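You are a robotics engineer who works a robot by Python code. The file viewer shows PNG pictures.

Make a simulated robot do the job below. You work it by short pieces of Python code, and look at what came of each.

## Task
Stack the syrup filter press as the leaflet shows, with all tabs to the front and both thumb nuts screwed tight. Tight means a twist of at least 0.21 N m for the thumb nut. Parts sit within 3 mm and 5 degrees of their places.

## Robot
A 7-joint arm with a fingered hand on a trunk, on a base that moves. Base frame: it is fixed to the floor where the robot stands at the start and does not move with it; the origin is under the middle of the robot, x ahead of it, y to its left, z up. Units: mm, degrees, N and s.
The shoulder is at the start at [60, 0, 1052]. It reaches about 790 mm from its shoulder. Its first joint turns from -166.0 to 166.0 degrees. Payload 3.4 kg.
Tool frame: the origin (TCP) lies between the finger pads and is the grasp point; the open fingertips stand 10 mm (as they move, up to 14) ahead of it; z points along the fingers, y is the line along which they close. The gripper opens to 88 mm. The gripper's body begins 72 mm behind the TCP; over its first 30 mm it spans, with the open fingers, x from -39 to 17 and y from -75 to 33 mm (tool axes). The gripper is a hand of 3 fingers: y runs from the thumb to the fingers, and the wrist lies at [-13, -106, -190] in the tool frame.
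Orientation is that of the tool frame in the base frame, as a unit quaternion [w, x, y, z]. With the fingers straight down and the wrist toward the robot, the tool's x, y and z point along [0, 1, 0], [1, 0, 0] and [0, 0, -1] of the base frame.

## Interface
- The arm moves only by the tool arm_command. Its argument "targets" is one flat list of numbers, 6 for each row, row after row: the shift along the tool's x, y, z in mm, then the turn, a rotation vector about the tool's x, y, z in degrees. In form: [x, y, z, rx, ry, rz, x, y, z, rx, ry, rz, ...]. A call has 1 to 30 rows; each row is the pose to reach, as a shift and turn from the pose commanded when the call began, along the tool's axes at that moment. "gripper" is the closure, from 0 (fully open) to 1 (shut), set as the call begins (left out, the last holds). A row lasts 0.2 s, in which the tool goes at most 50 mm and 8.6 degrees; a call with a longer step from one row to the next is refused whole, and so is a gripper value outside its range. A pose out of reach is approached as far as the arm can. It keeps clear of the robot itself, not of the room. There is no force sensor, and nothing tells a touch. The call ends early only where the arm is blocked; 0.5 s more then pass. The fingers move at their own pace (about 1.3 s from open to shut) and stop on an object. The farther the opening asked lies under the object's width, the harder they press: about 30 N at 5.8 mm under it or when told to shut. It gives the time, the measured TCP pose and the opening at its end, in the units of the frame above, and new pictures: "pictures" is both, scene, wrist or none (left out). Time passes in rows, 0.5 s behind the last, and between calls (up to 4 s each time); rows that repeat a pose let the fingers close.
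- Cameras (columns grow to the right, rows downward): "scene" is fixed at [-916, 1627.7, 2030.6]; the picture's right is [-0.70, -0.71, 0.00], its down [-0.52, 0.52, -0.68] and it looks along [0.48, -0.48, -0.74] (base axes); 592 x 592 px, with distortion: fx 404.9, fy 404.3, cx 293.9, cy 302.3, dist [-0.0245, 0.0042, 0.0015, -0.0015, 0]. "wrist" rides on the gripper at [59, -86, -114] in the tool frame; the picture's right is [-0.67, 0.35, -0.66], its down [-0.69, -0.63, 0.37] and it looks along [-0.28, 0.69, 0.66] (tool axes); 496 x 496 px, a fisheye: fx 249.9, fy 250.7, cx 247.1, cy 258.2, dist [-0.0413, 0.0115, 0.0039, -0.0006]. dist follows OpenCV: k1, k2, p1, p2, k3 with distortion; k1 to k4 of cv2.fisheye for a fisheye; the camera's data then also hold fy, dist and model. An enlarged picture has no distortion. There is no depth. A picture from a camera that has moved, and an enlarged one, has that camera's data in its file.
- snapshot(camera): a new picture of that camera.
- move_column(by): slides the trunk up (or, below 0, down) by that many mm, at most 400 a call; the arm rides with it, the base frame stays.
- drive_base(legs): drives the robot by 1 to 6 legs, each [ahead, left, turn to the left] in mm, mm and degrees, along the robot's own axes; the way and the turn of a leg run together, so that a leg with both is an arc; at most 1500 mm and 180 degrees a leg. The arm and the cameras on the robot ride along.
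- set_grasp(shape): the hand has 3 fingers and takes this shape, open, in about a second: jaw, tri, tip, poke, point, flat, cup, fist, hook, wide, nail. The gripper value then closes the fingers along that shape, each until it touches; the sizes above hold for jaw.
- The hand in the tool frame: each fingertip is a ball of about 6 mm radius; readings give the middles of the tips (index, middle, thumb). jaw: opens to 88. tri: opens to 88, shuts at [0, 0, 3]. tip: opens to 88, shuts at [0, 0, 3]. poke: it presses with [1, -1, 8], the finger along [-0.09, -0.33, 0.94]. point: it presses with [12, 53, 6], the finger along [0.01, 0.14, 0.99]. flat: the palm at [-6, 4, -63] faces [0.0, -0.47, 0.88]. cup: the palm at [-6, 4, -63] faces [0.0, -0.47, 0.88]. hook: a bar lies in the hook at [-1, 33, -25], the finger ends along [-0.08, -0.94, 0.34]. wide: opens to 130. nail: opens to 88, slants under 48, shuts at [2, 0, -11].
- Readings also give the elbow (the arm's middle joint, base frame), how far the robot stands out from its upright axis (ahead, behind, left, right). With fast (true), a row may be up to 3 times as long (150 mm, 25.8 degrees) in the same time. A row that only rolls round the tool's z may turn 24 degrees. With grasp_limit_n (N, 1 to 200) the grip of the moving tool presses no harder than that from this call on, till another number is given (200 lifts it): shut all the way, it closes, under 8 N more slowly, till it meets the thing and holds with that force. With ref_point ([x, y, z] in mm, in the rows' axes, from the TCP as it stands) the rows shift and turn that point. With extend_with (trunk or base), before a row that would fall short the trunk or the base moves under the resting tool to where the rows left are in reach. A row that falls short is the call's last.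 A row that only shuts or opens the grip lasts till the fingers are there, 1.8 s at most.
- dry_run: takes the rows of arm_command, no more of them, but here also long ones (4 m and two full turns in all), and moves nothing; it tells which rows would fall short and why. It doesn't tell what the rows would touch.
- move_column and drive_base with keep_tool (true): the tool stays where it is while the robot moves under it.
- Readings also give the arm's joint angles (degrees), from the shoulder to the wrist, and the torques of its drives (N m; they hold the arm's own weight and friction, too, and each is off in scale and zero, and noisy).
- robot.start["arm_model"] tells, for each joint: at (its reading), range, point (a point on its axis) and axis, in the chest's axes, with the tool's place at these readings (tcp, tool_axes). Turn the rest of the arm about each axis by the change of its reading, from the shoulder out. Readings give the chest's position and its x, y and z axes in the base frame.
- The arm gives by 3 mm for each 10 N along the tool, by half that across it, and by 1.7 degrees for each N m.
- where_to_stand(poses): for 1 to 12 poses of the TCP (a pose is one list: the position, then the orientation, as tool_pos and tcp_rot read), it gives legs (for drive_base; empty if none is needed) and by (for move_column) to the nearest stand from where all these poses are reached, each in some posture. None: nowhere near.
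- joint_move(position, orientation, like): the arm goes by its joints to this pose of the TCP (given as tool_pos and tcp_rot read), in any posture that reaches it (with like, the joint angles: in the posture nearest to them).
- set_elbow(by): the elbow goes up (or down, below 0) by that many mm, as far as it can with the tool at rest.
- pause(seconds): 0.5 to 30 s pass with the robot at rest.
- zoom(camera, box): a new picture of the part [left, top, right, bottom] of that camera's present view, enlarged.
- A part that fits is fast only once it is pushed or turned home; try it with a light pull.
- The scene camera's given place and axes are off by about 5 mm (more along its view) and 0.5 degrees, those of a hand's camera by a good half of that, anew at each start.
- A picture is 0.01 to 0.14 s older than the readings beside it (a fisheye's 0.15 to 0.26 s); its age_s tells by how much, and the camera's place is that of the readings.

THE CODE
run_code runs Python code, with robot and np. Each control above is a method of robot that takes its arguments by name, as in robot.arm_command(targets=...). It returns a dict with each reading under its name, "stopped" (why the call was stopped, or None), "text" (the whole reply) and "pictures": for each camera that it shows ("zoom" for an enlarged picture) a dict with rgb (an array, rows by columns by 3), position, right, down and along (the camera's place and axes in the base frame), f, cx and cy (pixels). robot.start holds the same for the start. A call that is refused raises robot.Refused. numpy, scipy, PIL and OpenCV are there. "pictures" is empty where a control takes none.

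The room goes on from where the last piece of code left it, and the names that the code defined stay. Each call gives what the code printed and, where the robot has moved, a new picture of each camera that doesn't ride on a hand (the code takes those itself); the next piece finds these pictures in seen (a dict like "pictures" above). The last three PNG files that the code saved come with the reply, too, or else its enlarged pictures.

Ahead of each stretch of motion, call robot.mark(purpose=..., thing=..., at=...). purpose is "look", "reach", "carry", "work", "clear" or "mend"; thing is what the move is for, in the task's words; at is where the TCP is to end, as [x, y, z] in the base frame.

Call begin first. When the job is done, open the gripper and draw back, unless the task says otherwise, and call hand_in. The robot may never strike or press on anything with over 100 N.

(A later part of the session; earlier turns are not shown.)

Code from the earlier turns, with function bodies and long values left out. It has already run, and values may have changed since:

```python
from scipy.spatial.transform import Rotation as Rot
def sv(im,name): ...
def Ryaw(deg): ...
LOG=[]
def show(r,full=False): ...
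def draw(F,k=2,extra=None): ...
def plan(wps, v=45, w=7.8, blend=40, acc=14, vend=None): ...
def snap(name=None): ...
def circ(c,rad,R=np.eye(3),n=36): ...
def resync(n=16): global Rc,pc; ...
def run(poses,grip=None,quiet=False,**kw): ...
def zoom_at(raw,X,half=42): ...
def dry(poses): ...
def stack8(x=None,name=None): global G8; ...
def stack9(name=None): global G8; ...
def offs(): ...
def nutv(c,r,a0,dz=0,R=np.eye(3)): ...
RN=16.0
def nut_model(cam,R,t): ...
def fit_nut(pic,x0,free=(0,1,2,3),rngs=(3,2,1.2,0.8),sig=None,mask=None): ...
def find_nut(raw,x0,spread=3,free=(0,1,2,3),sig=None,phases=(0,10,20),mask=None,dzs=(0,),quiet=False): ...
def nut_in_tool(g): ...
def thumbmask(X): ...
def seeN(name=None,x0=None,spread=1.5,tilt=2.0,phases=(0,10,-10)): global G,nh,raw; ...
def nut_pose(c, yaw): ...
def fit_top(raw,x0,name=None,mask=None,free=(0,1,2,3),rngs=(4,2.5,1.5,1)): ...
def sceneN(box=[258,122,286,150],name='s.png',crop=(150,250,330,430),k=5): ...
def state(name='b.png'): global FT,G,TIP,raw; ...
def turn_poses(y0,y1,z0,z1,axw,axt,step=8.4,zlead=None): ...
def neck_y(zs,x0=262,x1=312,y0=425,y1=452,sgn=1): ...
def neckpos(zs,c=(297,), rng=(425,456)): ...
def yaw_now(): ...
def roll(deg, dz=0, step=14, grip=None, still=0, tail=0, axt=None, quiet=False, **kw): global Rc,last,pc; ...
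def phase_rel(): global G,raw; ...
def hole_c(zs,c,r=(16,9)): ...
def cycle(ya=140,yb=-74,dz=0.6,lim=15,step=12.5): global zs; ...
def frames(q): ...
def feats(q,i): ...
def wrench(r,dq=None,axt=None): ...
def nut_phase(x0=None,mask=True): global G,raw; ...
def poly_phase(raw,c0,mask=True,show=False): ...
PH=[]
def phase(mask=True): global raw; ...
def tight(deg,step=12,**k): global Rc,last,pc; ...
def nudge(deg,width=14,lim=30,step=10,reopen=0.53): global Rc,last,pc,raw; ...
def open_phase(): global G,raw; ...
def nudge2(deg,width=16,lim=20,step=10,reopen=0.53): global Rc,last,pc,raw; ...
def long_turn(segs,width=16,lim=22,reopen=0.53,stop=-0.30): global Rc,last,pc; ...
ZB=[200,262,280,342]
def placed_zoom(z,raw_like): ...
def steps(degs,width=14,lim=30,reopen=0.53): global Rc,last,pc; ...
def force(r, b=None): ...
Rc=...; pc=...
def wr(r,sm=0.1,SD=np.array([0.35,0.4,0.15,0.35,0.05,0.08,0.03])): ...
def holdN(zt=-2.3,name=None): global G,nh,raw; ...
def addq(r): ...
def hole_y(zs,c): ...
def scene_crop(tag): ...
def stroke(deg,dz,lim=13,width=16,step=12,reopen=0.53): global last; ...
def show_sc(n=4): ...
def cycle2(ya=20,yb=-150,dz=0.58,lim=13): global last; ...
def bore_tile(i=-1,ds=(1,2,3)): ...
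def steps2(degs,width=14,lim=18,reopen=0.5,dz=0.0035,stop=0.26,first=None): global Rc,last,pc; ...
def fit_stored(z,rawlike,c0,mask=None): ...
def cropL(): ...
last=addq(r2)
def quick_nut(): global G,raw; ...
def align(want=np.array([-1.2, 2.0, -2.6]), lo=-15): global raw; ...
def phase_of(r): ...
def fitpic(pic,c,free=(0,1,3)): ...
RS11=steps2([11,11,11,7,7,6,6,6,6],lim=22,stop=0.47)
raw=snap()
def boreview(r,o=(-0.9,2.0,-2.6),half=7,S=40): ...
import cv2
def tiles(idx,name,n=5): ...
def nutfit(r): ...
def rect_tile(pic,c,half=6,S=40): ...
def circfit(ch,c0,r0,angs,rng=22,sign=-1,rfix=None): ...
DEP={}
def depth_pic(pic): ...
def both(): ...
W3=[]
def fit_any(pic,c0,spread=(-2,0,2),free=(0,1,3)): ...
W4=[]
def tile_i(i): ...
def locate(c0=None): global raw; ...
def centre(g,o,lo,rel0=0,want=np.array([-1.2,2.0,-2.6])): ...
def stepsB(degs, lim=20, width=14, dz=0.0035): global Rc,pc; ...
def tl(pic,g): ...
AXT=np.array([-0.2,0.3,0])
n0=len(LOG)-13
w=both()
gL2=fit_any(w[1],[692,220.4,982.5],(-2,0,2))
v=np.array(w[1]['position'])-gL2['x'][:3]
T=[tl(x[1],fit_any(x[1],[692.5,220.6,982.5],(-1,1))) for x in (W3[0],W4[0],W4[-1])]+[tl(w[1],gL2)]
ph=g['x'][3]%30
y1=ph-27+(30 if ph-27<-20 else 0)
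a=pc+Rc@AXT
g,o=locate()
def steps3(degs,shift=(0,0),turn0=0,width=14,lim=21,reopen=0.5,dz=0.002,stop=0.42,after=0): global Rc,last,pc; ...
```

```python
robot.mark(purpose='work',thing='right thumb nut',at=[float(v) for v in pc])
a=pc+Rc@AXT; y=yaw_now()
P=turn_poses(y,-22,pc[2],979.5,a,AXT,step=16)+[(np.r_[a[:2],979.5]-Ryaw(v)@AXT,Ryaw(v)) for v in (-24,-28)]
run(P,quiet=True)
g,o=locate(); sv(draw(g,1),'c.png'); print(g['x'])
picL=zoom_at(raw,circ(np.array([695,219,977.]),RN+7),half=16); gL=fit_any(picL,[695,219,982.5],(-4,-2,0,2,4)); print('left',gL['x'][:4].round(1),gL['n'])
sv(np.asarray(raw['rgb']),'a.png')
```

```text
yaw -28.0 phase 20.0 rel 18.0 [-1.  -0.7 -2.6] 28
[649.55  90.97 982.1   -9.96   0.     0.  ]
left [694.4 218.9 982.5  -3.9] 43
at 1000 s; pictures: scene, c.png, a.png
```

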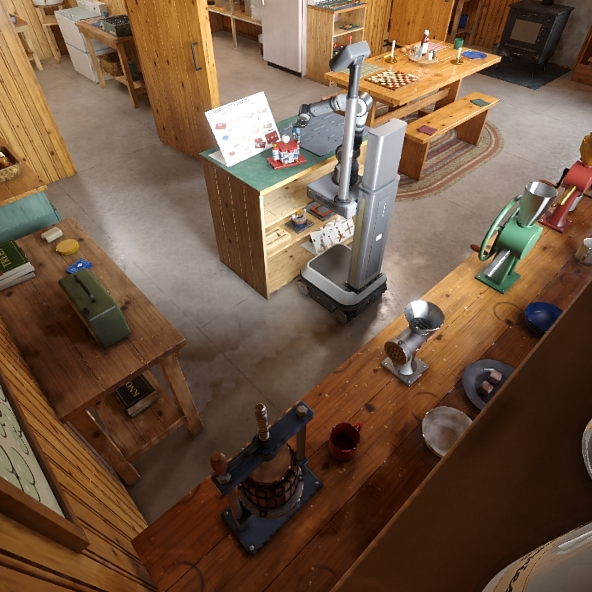

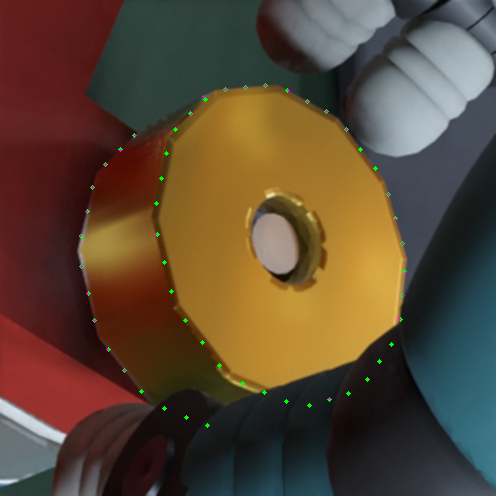

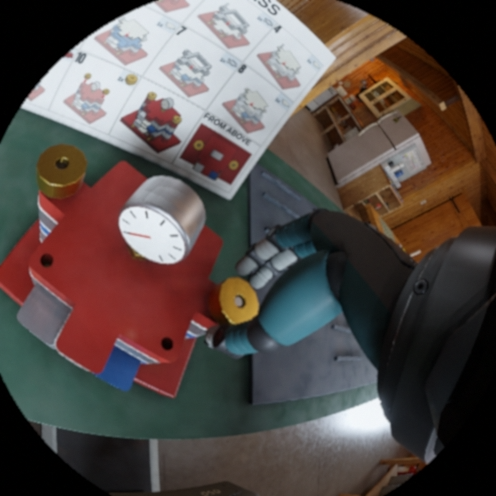

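```python
G_o=np.array([-1.0,-0.7,-2.6]); g,o=locate()
rel=(g['x'][3]+3-yaw_now())%30; dy=-((27-rel-4)%30+4); y=yaw_now()
a=pc+Rc@(AXT+np.r_[(o-np.array([-0.9,2.8,0]))[:2],0]); run(turn_poses(y,y+dy,pc[2],979.5,a,AXT),quiet=True)
G_o=np.array([-0.9,2.8,-2.6]); g,o=locate()
AXT=np.array([-0.4,0.8,0]); rest=yaw_now()+150; n=int(np.ceil(rest/10.5))
sh=np.clip((o-G_o)[:2]*0.7,-1.2,1.2); print(sh,rest)
RS16=steps3([rest/n]*n,shift=sh,lim=22,dz=0.0035,stop=0.44)
```

```text
yaw -28.0 phase 18.6 rel 16.6 [-0.3  0.4 -2.6] 30
  yaw -35.4 phase 19.8 rel 25.1 [-0.6  2.3 -2.6] 33
[ 0.22 -0.35] 114.61602630737904
t 1012.8 yaw -46 w 20.2 thumb x -2.4 F [-0.9 -2.2  0.5] Mz 0.07 corr 0.06 ph 19
t 1013.5 yaw -56 w 19.0 thumb x -4.8 F [-2.6 -3.  -1.8] Mz 0.22 corr 0.19 ph 18
t 1014.5 yaw -67 w 18.7 thumb x -3.5 F [-2.7 -1.6  1. ] Mz 0.26 corr 0.23 ph 9
t 1015.6 yaw -77 w 19.1 thumb x -1.4 F [-0.3 -2.6  0.1] Mz 0.33 corr 0.33 ph 20
t 1016.4 yaw -87 w 18.7 thumb x 0.3 F [ 1.5 -2.7 -1.5] Mz 0.37 corr 0.38 ph 10
t 1017.2 yaw -98 w 18.6 thumb x -2.2 F [-0.4 -1.9 -1.5] Mz 0.41 corr 0.40 ph 5
t 1018.1 yaw -108 w 18.6 thumb x -2.2 F [-1.7 -1.8 -1.5] Mz 0.44 corr 0.42 ph 29
t 1019.1 yaw -119 w 15.4 thumb x -3.2 F [ 1.6 -3.6 -1.1] Mz 0.11 corr 0.13 ph 21
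t 1020.2 yaw -129 w 14.6 thumb x -6.7 F [-0.5 -2.1 -1.8] Mz 0.12 corr 0.11 ph 22
t 1021.4 yaw -140 w 16.5 thumb x -5.9 F [-1.  -1.  -2.4] Mz 0.23 corr 0.22 ph 19
t 1022.4 yaw -150 w 14.9 thumb x -3.6 F [ 8.  -4.5  1.9] Mz 0.29 corr 0.38 ph 28
t 1024.2 yaw -150 w 43.5 thumb x -1.1 F [-0.1  0.2  0.5] Mz -0.02 corr -0.02 ph 19
at 1024 s; pictures: scene, b.png
```

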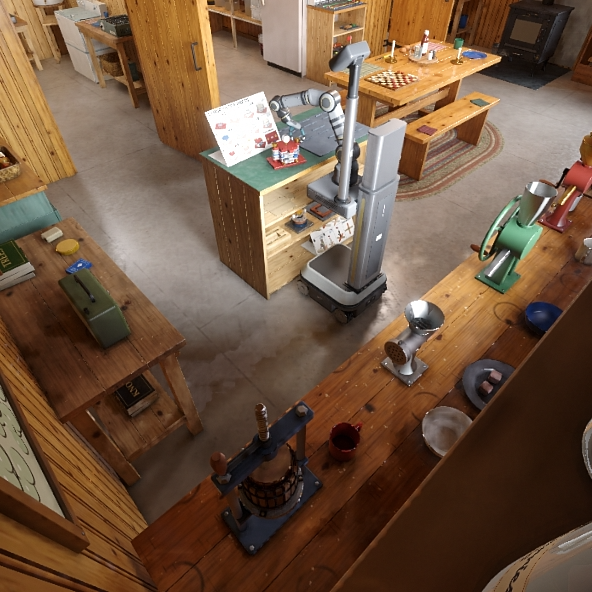

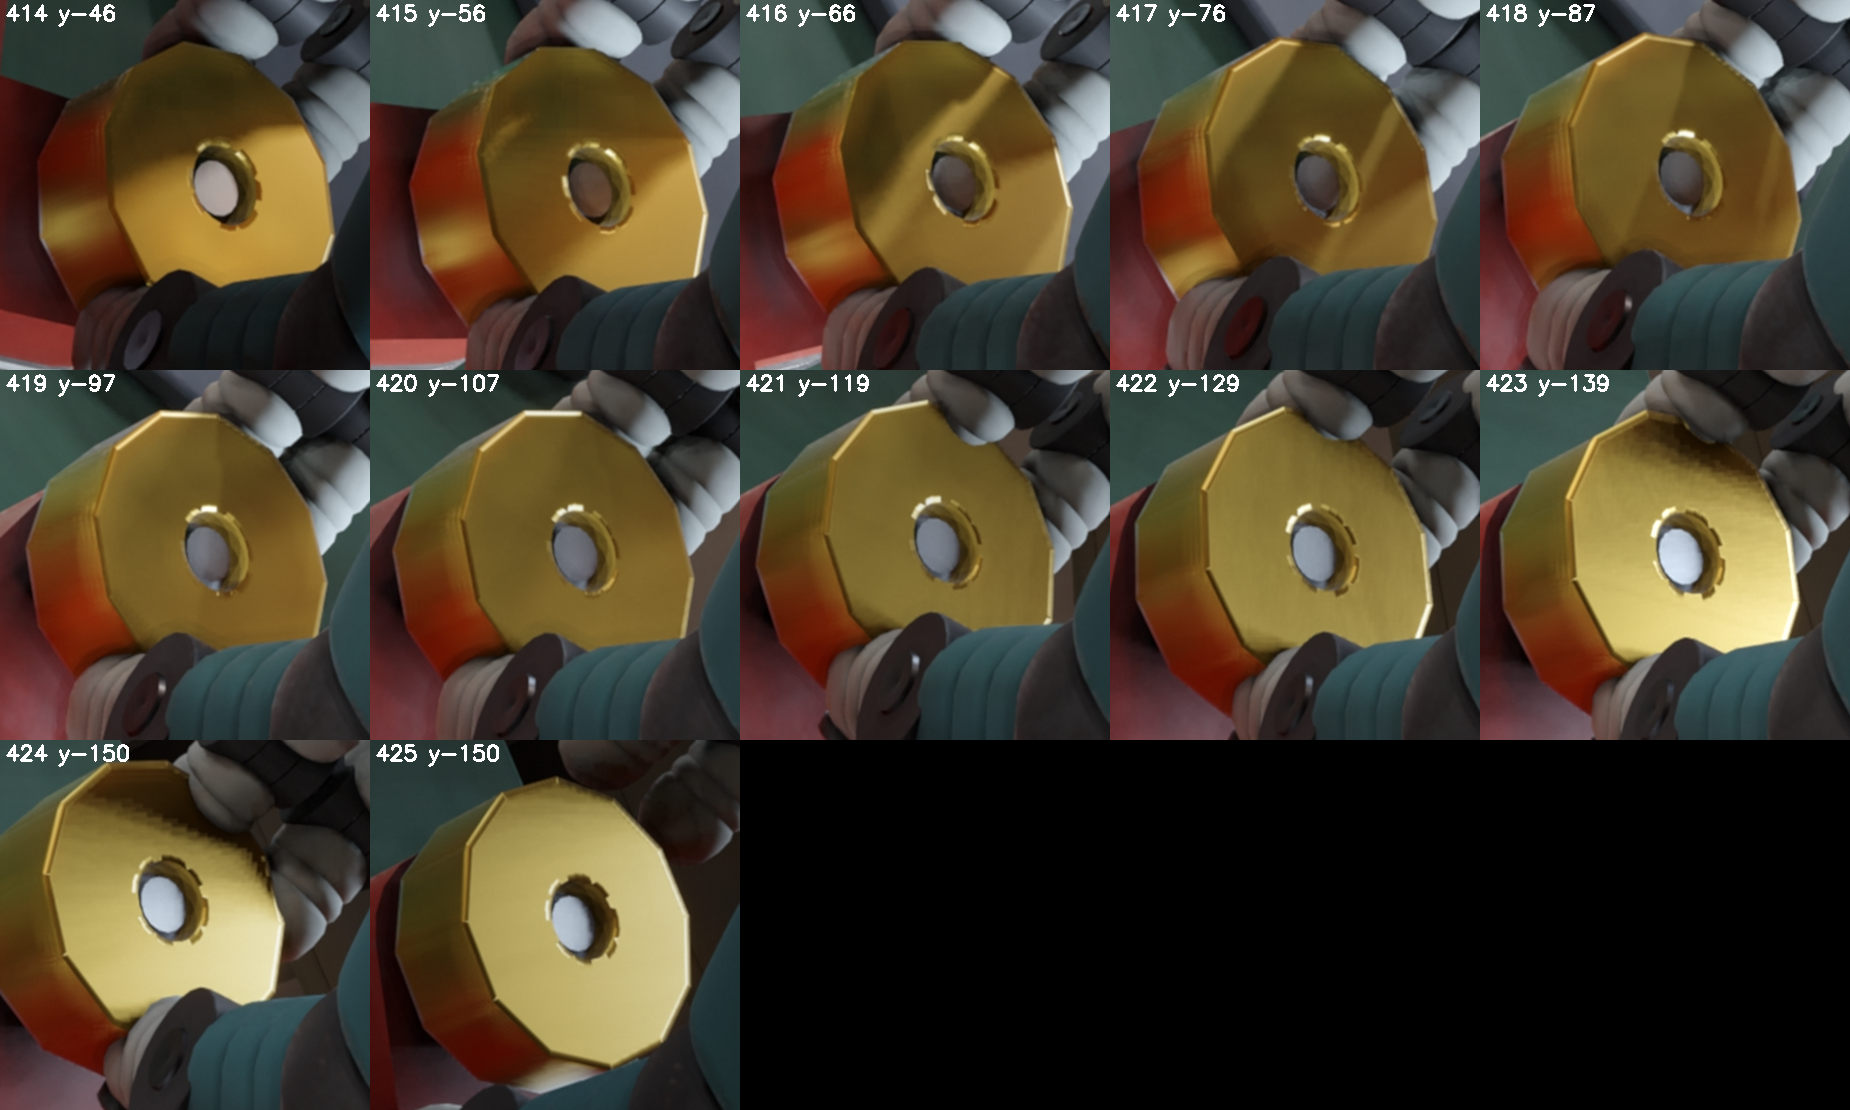

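```python
AXT=np.array([-0.5,0.3,0])
p11,R11=RS11[0]['cmd']; aL=p11+R11@AXT+np.array([-4.5,-1.5,0]); aR=pc+Rc@AXT; print(aL,aR)
def ss(u): u=np.clip(u,0,1); return u*u*(3-2*u)
N=27; w=np.ones(N); w[0]=w[-1]=0.3; w[1]=w[-2]=0.7; sy=np.cumsum(w)/w.sum(); y0=yaw_now(); P=[]
for k in range(N):
    u=(k+1)/N; R_=Ryaw(y0+(140-y0)*sy[k]); xy=aR[:2]+(aL[:2]-aR[:2])*ss((u-0.2)/0.58)
    z=pc[2]+(1050-pc[2])*ss(u/0.3)-(1050-1002)*ss((u-0.72)/0.28); P.append((np.r_[xy,z]-R_@AXT,R_))
d=dry(P); print(d)
if 'every row' in d:
    robot.mark(purpose='reach',thing='left thumb nut',at=[float(v) for v in np.r_[P[-1][0][:2],980]])
    r=run(P,fast=True)
    raw=snap(); c0=pc+Rc@np.array([-1.2,2.0,19.5]); pic=zoom_at(raw,circ(c0+[0,0,-5],RN+8),half=16); g=fit_any(pic,c0,(-3,0,3),free=(0,1,3)); g=fit_any(pic,g['x'][:3],(0,),free=(0,1,2,3)); o=nut_in_tool(g)[0]
    print(g['x'][:4].round(1),g['n'],o.round(1),'rel %.1f'%((g['x'][3]-yaw_now())%30)); sv(draw(g,1),'c.png')
    if g['n']>=28 and np.hypot(o[0]+1.2,o[1]-2)<7:
        rel=(g['x'][3]+3-yaw_now())%30; dy=-((29-rel)%30); dy=dy+30 if dy<-26 else dy
        Rg=Ryaw(yaw_now()+dy); pg=np.array(g['x'][:3])-Rg@np.array([-1.2,2.0,0]); pg[2]=979.8
        run(plan([(pg+[0,0,12],Rg,12),(pg,Rg,10)],v=12,acc=6,blend=[5]))
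        G_o=np.array([-1.2,2.0,-2.6]); g,o=locate(); sv(draw(g,1),'a.png')
```

```text
[690.74 221.01 979.62] [649.57  93.18 979.1 ]
would fall short: row 17 (row 17: joint 6 at its end (1 is at the shoulder); short by 8.0 mm and 207.0 degrees; another posture of the arm reaches the last pose; with extend_with the robot looks for a place from which the rows are in reach)
at 1029 s; pictures: scene
```

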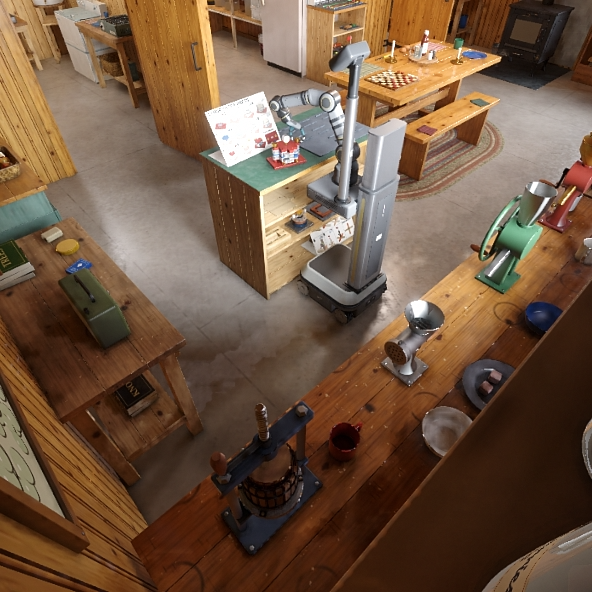

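```python
tg=[float(v) for k,(p,R_) in enumerate(P) for v in (*(Rc.T@(p-pc)),0,0,-(140-y0)*sy[k])]
d=robot.dry_run(targets=tg)['text'].split('\n')[0]; print(d)
if 'every row' in d:
    robot.mark(purpose='reach',thing='left thumb nut',at=[float(v) for v in np.r_[P[-1][0][:2],980]])
    r=robot.arm_command(targets=tg,fast=True); LOG.append(r); last=r; pc,Rc=P[-1][0].copy(),P[-1][1].copy(); show(r); print(np.array(r['tool_pos'])-pc)
    if r['stopped'] or 'out of reach' in r['text']: print(r['text']); resync()
    else:
        raw=snap(); c0=pc+Rc@np.array([-1.2,2.0,19.5]); pic=zoom_at(raw,circ(c0+[0,0,-5],RN+8),half=16); g=fit_any(pic,c0,(-3,0,3),free=(0,1,3)); g=fit_any(pic,g['x'][:3],(0,),free=(0,1,2,3)); o=nut_in_tool(g)[0]
        print(g['x'][:4].round(1),g['n'],o.round(1),'rel %.1f'%((g['x'][3]-yaw_now())%30)); sv(draw(g,1),'c.png')
        if g['n']>=28 and np.hypot(o[0]+1.2,o[1]-2)<7:
            rel=(g['x'][3]+3-yaw_now())%30; dy=-((29-rel)%30); dy=dy+30 if dy<-26 else dy
            Rg=Ryaw(yaw_now()+dy); pg=np.array(g['x'][:3])-Rg@np.array([-1.2,2.0,0]); pg[2]=979.8
            run(plan([(pg+[0,0,12],Rg,12),(pg,Rg,10)],v=12,acc=6,blend=[5]))
            G_o=np.array([-1.2,2.0,-2.6]); g,o=locate(); sv(draw(g,1),'a.png')
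```

```text
every row is in reach
t 1038.7 pos [692.3, 220.6, 1003.6] yaw 139.80 z-axis [-0.0017, 0.0036, -1.0] grip 43.9 stop None
   tips [[4.5, 28.0, 3.2], [-8.9, 28.7, 4.6], [-0.4, -29.1, 3.4]] q [-23.5, 32.7, -15.2, 67.8, 36.5, 105.0, -129.5] tq [-0.11, -8.86, 0.03, -5.65, 0.06, 0.44, -0.04]
[1.65 0.17 1.6 ]
[692.5 221.1 981.9   2.1] 33 [-1.7 -1.  20.1] rel 12.1
t 1044.3 pos [694.1, 218.3, 980.0] yaw 126.00 z-axis [-0.0006, 0.0019, -1.0] grip 43.9 stop None
   tips [[4.5, 28.0, 3.2], [-8.9, 28.7, 4.6], [-0.4, -29.1, 3.4]] q [-23.5, 28.8, -16.5, 78.3, 39.8, 94.0, -123.2] tq [-0.83, -8.54, 0.06, -5.01, 0.13, 0.25, 0.0]
   meas-cmd [ 1.35 -0.48  0.2 ] [ 0.11  0.04 -0.05] rows 4
  yaw 126.1 phase 1.5 rel 25.5 [-2.   2.4 -2.6] 29
at 1045 s; pictures: scene, c.png, a.png
```

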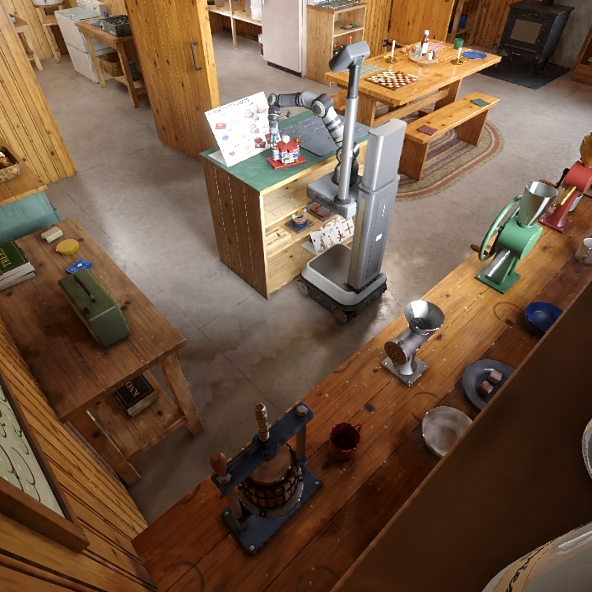

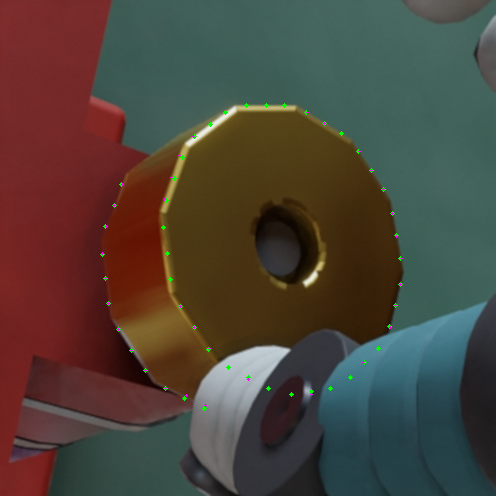

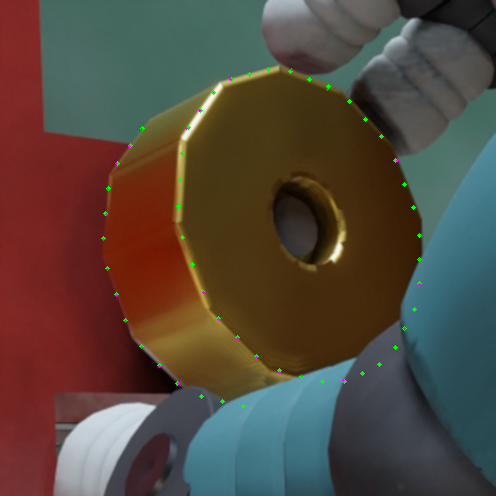

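```python
pic=zoom_at(raw,circ(np.array(g['x'][:3])+[0,0,-5],RN+4),half=16) if False else g.get('pic')
print(g.keys())
T=[tl(pic,g)] if pic is not None else []
for i in (355,356):
    T.append(tile_i(i))
T.append(tl(PH[27][3],depth_pic(PH[27][3])[0]))
sv(np.hstack(T),'a.png')
```

```text
dict_keys(['x', 'M', 'E', 'pic', 'n', 'rms', 'r', 'cam', 'b'])
at 1045 s; pictures: a.png
```

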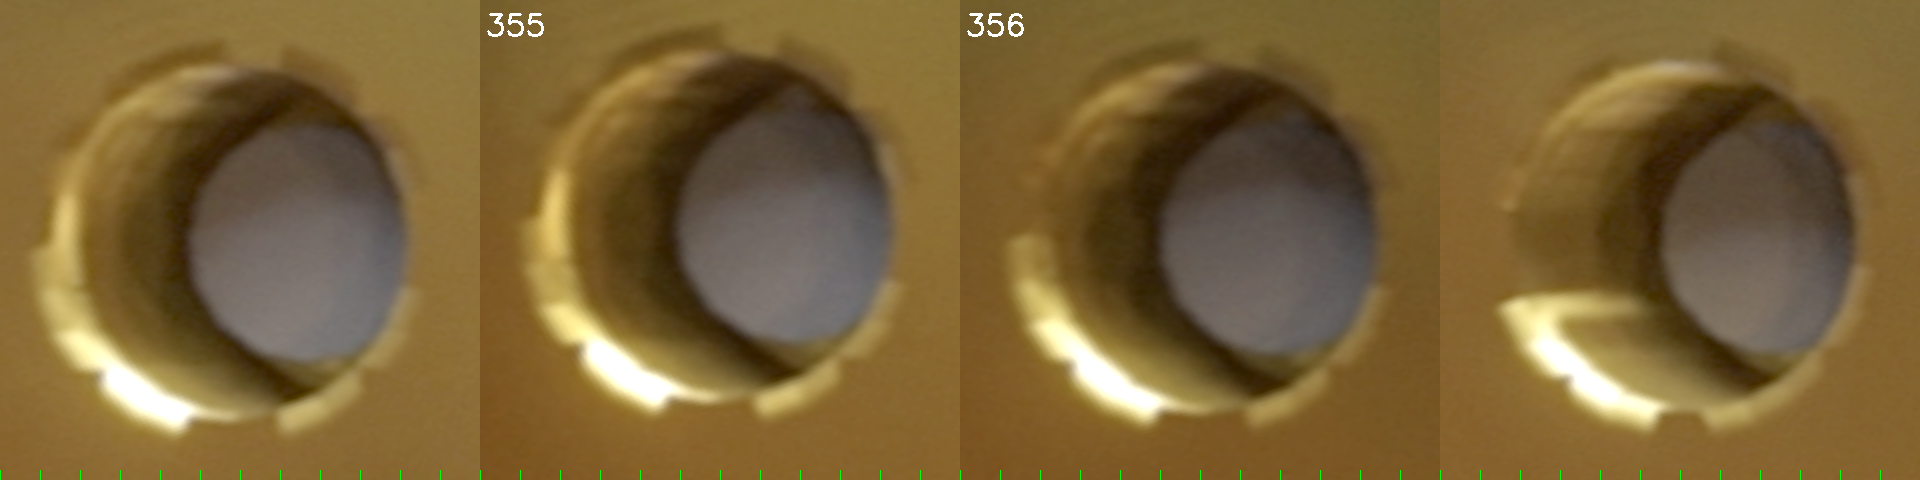

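```python
robot.mark(purpose='work',thing='left thumb nut',at=[float(v) for v in pc])
G_o=np.array([-2.0,2.4,-2.6]); g,o=locate()
sh=np.clip((o-np.array([-1.2,2.0,0]))[:2]*0.6,-1,1)
RS17=steps3([10,10,8,8,7,7,6,6,6],shift=sh,lim=22,dz=0.002,stop=0.36)
```

```text
yaw 126.1 phase 1.9 rel 25.8 [-1.9  2.3 -2.6] 33
twist reached
t 1049.6 yaw 116 w 20.5 thumb x -1.1 F [-4.  -1.3 -1. ] Mz 0.10 corr 0.06 ph 1
t 1050.6 yaw 106 w 19.7 thumb x -1.4 F [-2.8 -1.2 -1.8] Mz 0.10 corr 0.07 ph 12
t 1051.5 yaw 98 w 20.5 thumb x 0.1 F [-0.6 -1.5 -2.3] Mz 0.04 corr 0.03 ph 27
t 1052.5 yaw 90 w 19.9 thumb x -0.8 F [-2.5 -0.6 -1. ] Mz 0.18 corr 0.15 ph 11
t 1053.3 yaw 83 w 19.6 thumb x -2.2 F [-4.7 -0.  -1.4] Mz 0.28 corr 0.22 ph 10
t 1054.2 yaw 76 w 19.4 thumb x -2.2 F [-9.3  1.6 -0.8] Mz 0.45 corr 0.34 ph 12
t 1055.2 yaw 70 w 19.4 thumb x -2.2 F [-10.5   2.5  -0.8] Mz 0.57 corr 0.44 ph 12
t 1057.0 yaw 70 w 45.3 thumb x -0.1 F [ 0.2 -0.3 -0.3] Mz -0.01 corr -0.00 ph 12
at 1057 s; pictures: scene, b.png
```

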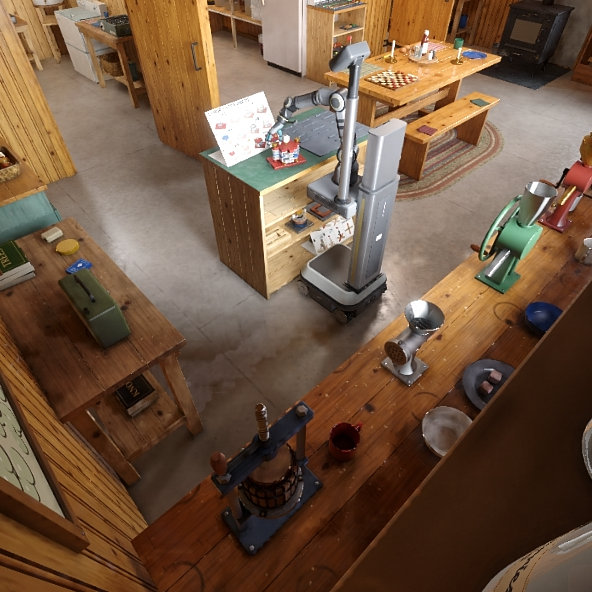

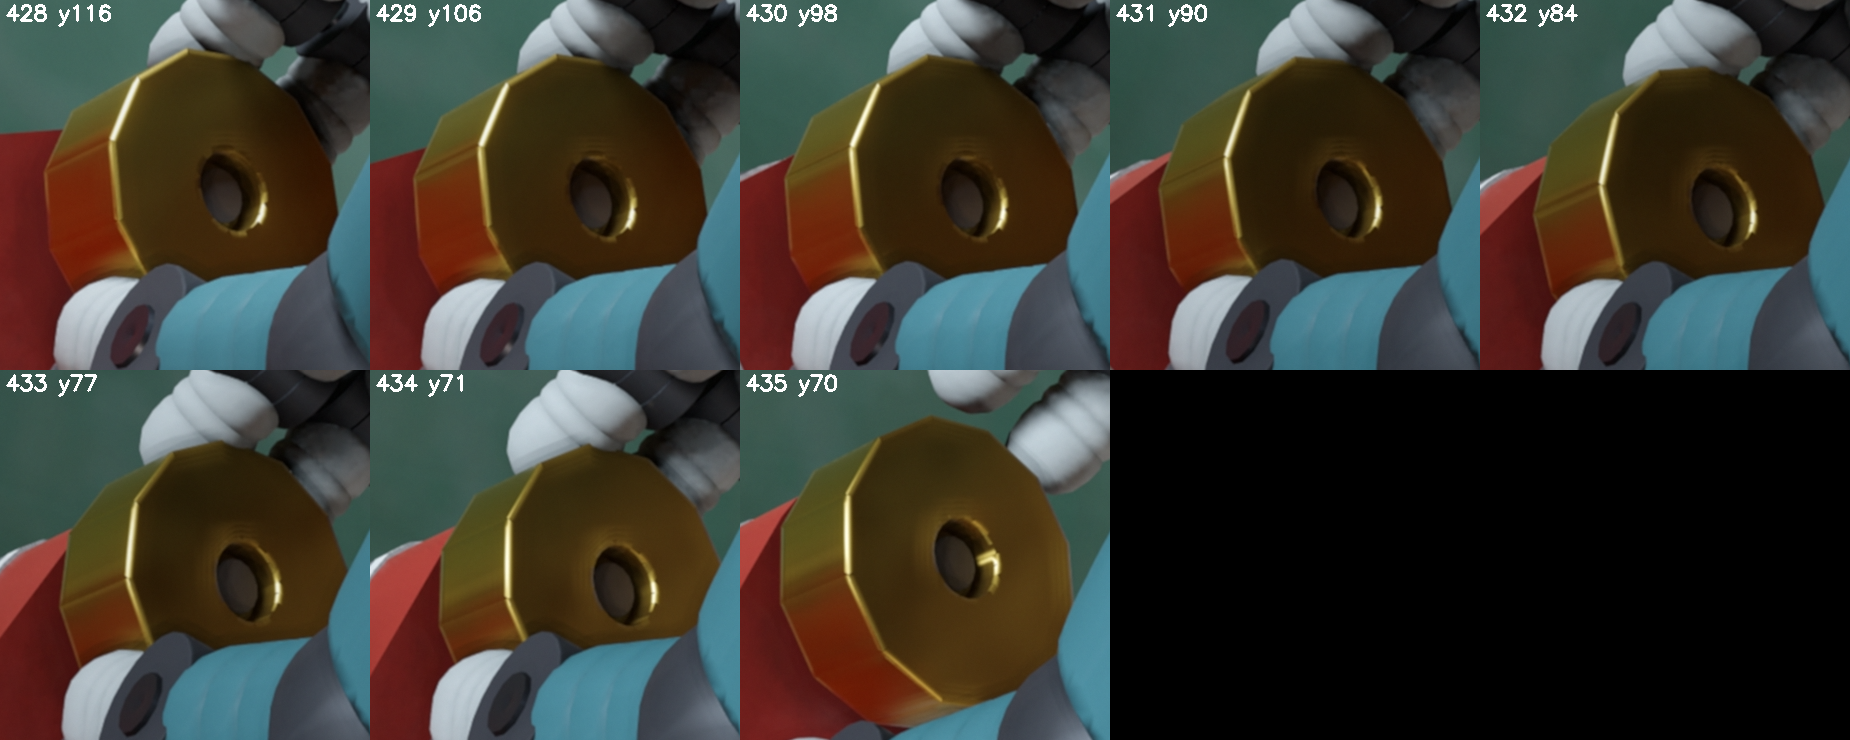

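```python
def reproj(src,dst):
    H,W_=np.asarray(dst['rgb']).shape[:2]; u,v=np.meshgrid(np.arange(W_),np.arange(H))
    d=np.array(dst['along'])+((u-dst['cx'])/dst['f'])[...,None]*np.array(dst['right'])+((v-dst['cy'])/dst['f'])[...,None]*np.array(dst['down'])
    Z=d@np.array(src['along']); return cv2.remap(np.asarray(src['rgb']),(src['f']*(d@np.array(src['right']))/Z+src['cx']).astype(np.float32),(src['f']*(d@np.array(src['down']))/Z+src['cy']).astype(np.float32),cv2.INTER_CUBIC)
out=[]
for i,k in ((249,19),(227,15)):
    A=np.asarray(LOG[i]['z']['rgb']); Bq=reproj(PH[k][3],LOG[i]['z'])
    ga=cv2.cvtColor(A,cv2.COLOR_RGB2GRAY); gb=cv2.cvtColor(Bq,cv2.COLOR_RGB2GRAY)
    out.append(np.hstack([A,Bq,np.dstack([ga,gb,gb])]))
sv(np.clip((np.vstack(out)/255.)**0.65*255,0,255).astype(np.uint8),'a.png')
```

```text
at 1057 s; pictures: a.png
```

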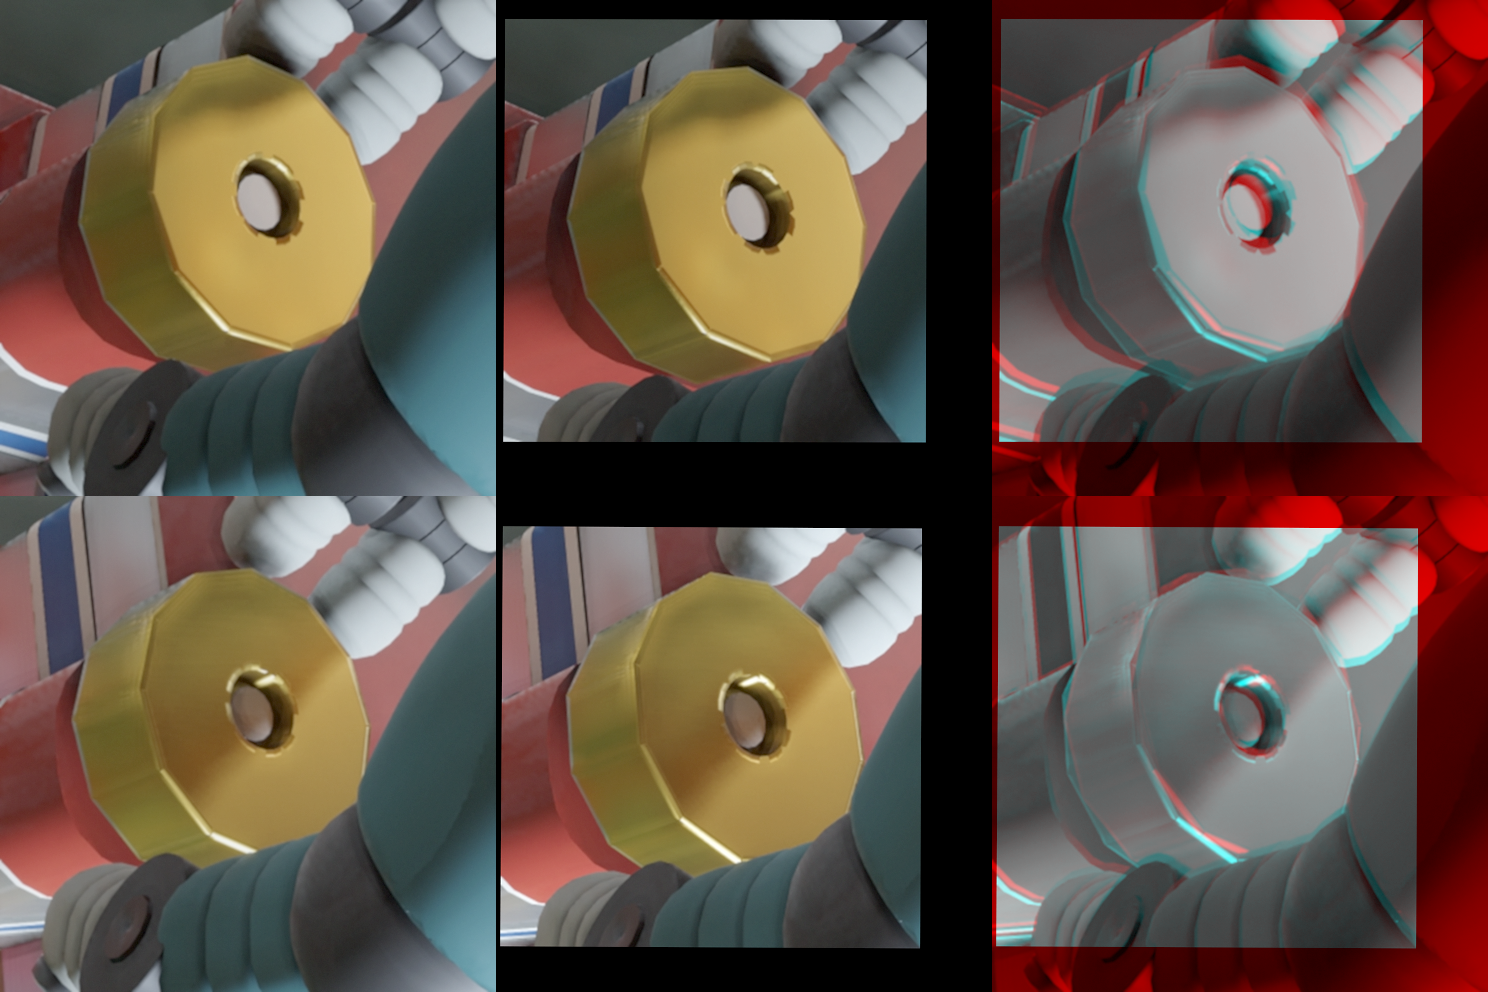

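```python
import time
raw=snap(); sv(np.asarray(raw['rgb']),'b.png')
Z=[robot.zoom(camera='wrist',box=b)['pictures']['zoom'] for b in ([30,375,113,458],[15,270,98,353],[90,225,173,308],ZB)]
sv(np.vstack([np.hstack([np.asarray(z['rgb']) for z in Z[:2]]),np.hstack([np.asarray(z['rgb']) for z in Z[2:]])]),'a.png')
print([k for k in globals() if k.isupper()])
```

```text
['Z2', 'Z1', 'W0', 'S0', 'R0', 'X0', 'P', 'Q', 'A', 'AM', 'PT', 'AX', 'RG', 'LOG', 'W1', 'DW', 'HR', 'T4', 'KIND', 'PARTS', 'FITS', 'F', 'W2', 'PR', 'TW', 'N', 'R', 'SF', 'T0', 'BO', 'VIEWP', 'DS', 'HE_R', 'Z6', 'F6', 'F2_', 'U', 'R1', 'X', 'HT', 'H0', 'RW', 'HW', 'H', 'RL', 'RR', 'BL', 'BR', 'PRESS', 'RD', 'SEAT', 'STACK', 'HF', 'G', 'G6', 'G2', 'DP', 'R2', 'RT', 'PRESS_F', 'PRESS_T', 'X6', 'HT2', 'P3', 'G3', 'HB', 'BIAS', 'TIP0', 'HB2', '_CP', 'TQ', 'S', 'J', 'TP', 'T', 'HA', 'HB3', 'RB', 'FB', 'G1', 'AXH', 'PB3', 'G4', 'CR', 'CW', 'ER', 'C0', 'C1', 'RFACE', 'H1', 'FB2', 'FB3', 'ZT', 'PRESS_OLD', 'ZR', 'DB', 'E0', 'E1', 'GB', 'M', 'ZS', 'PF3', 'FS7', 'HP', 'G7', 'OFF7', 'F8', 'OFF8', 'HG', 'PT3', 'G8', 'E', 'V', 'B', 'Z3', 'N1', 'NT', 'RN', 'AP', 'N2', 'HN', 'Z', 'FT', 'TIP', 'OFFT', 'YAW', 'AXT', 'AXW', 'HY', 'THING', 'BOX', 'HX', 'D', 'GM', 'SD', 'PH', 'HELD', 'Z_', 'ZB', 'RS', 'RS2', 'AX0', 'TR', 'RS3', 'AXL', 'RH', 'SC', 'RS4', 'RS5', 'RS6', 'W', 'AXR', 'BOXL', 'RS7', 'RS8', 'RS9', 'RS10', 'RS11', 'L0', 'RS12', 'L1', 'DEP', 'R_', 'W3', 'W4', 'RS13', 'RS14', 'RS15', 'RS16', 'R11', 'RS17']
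at 1062 s; pictures: b.png, a.png
```

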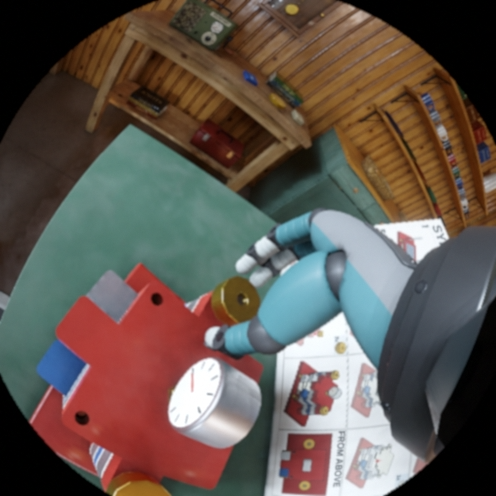

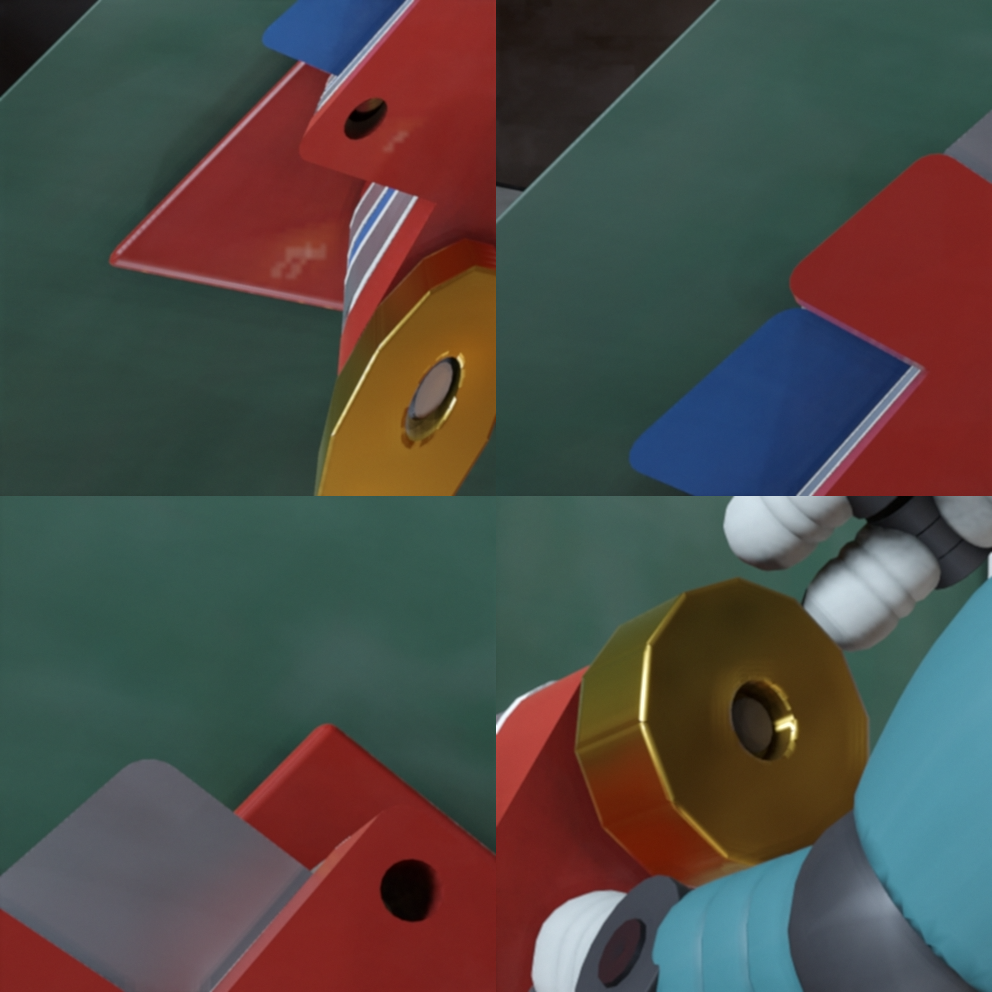

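```python
def travel(aT,y1,N=24,ztop=1050,zend=1002):
    global pc,Rc,last
    a0=pc+Rc@AXT; w=np.ones(N); w[0]=w[-1]=0.3; w[1]=w[-2]=0.7; sy=np.cumsum(w)/w.sum(); y0=yaw_now(); P=[]
    for k in range(N):
        u=(k+1)/N; R_=Ryaw(y0+(y1-y0)*sy[k]); xy=a0[:2]+(np.array(aT[:2])-a0[:2])*ss((u-0.2)/0.58)
        z=pc[2]+(ztop-pc[2])*ss(u/0.3)-(ztop-zend)*ss((u-0.72)/0.28); P.append((np.r_[xy,z]-R_@AXT,R_))
    tg=[float(v) for k,(p,R_) in enumerate(P) for v in (*(Rc.T@(p-pc)),0,0,-(y1-y0)*sy[k])]
    d=robot.dry_run(targets=tg)['text'].split('\n')[0]
    if 'every row' not in d: print(d); return False
    r=robot.arm_command(targets=tg,fast=True); LOG.append(r); last=r; pc,Rc=P[-1][0].copy(),P[-1][1].copy(); print('t',r['clock'],np.array(r['tool_pos'])-pc)
    if r['stopped'] or 'out of reach' in r['text']: print(r['text']); resync(); return False
    return True
def drop_on(want,rel0,lo,z=979.6):
    # picture from 22 mm above, then down with a turn of lo..lo+30 degrees that puts the thumb on a flat
    global raw,G_o
    raw=snap(); c0=pc+Rc@np.array([-1.2,2.0,20.]); pic=zoom_at(raw,circ(c0+[0,0,-5],RN+8),half=16); g=fit_any(pic,c0,(-2.5,2.5),free=(0,1,3)); g=fit_any(pic,g['x'][:3],(0,),free=(0,1,2,3)); o=nut_in_tool(g)[0]
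    print(g['x'][:4].round(1),g['n'],o.round(1)); sv(draw(g,1),'c.png')
    if g['n']<26 or np.hypot(o[0]+1.2,o[1]-2)>7: print('poor fit'); return None
    dy=((g['x'][3]-yaw_now()-rel0)-lo)%30+lo
    Rg=Ryaw(yaw_now()+dy); pg=np.array(g['x'][:3])-Rg@np.r_[want,0]; pg[2]=z
    run(plan([(pg+[0,0,12],Rg,12),(pg,Rg,10)],v=12,acc=6,blend=[5]),quiet=True)
    G_o=np.r_[want,-2.6]; return locate()
aL=pc+Rc@AXT; aR=aR+np.array([-0.7,-0.7,0])
robot.mark(purpose='mend',thing='right thumb nut',at=[float(aR[0]),float(aR[1]),980.])
if travel(aR,-135,N=22):
    res=drop_on(np.array([-0.3,2.3]),28,-15)
    if res: g,o=res; sv(np.hstack([draw(g,1)[:480,:480],tl(g['pic'],g)]),'a.png')
```

```text
t 1067.5 [1.76 0.76 1.8 ]
[648.9  89.4 981.1  16.8] 41 [ 1.7  2.5 20.9]
  yaw -131.2 phase 18.2 rel 29.4 [-0.4  1.7 -2.6] 46
at 1073 s; pictures: scene, c.png, a.png
```

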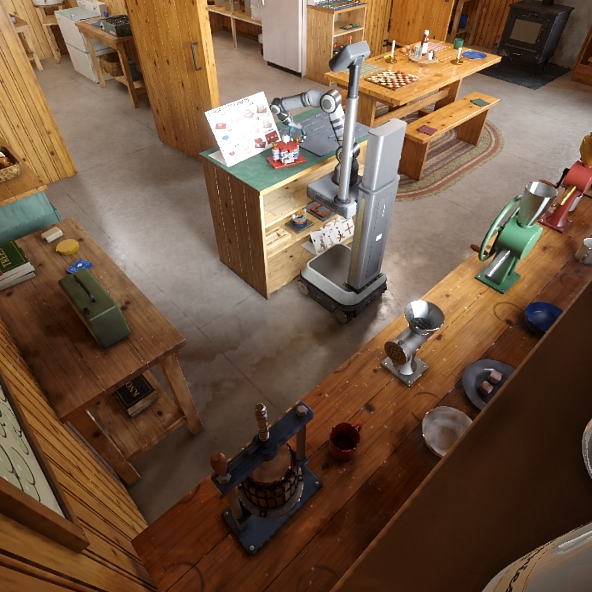

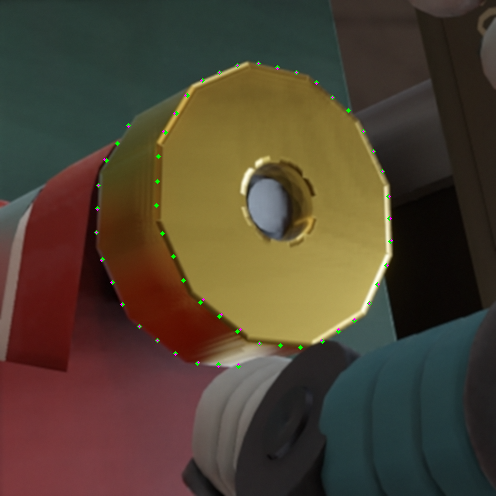

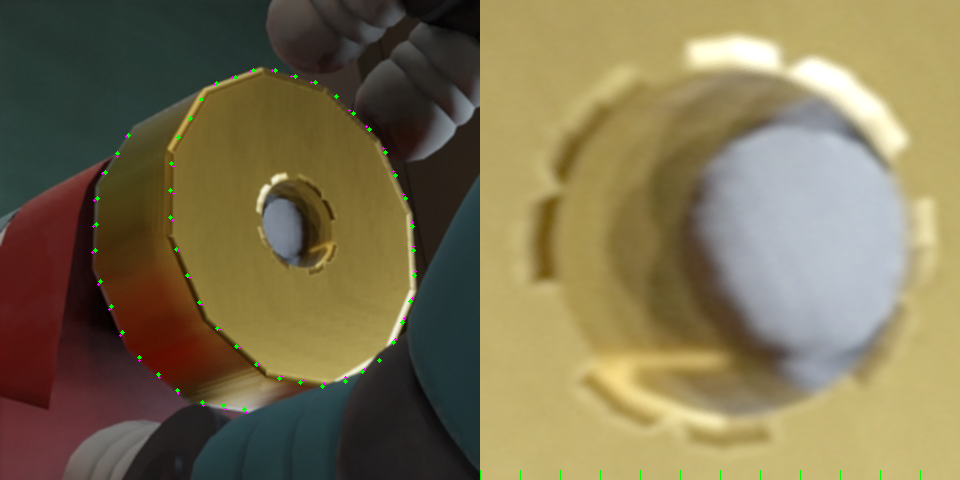

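```python
S1=[]
for k in range(3):
    S1.append(robot.zoom(camera='wrist',box=ZB)['pictures']['zoom'])
    if k<2: time.sleep(1.5)
gs=[nutfit({'z':z}) for z in S1]; print([round(g_['x'][3]%30,1) for g_ in gs])
sv(np.vstack([np.hstack([tl(S1[0],gs[0]),tl(S1[2],gs[2]),tile_i(396),tile_i(293)]),np.hstack([tile_i(376),tl(LOG[422]['z'],nutfit(LOG[422])),tl(LOG[411]['z'],nutfit(LOG[411])),tl(LOG[425]['z'],nutfit(LOG[425]))])]),'a.png')
```

```text
[np.float64(20.5), np.float64(21.6), np.float64(20.8)]
at 1081 s; pictures: a.png
```

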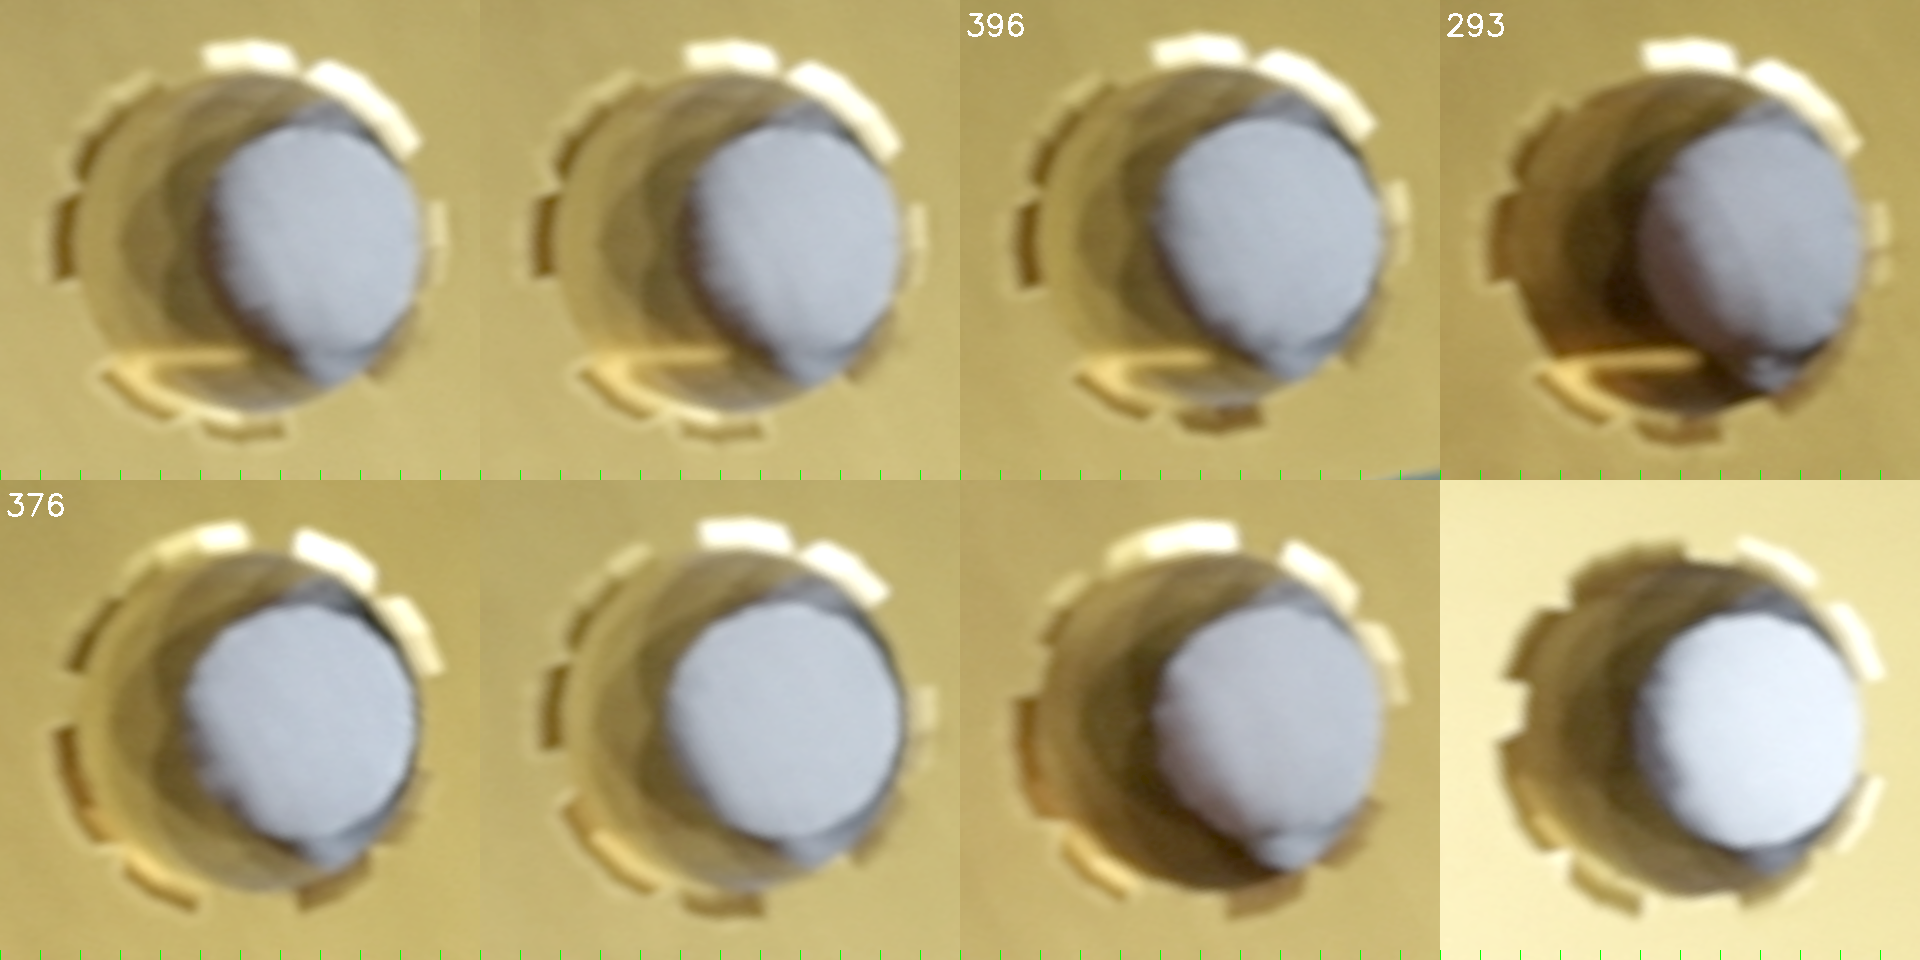

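```python
robot.mark(purpose='work',thing='right thumb nut',at=[float(v) for v in pc])
AXT=np.array([-0.3,0.3,0])
RS18=steps3([10,9],shift=(-0.3,-0.5),lim=21,dz=0.002,stop=0.4)
```

```text
t 1082.4 yaw -141 w 20.5 thumb x -2.0 F [-0.9 -0.7  0.8] Mz -0.00 corr -0.01 ph 18
t 1083.5 yaw -150 w 19.7 thumb x -3.2 F [-2.2  1.3 -1.2] Mz 0.14 corr 0.11 ph 16
t 1085.2 yaw -150 w 42.5 thumb x 0.0 F [0.  0.2 0.2] Mz -0.01 corr -0.01 ph 17
at 1085 s; pictures: scene, b.png
```

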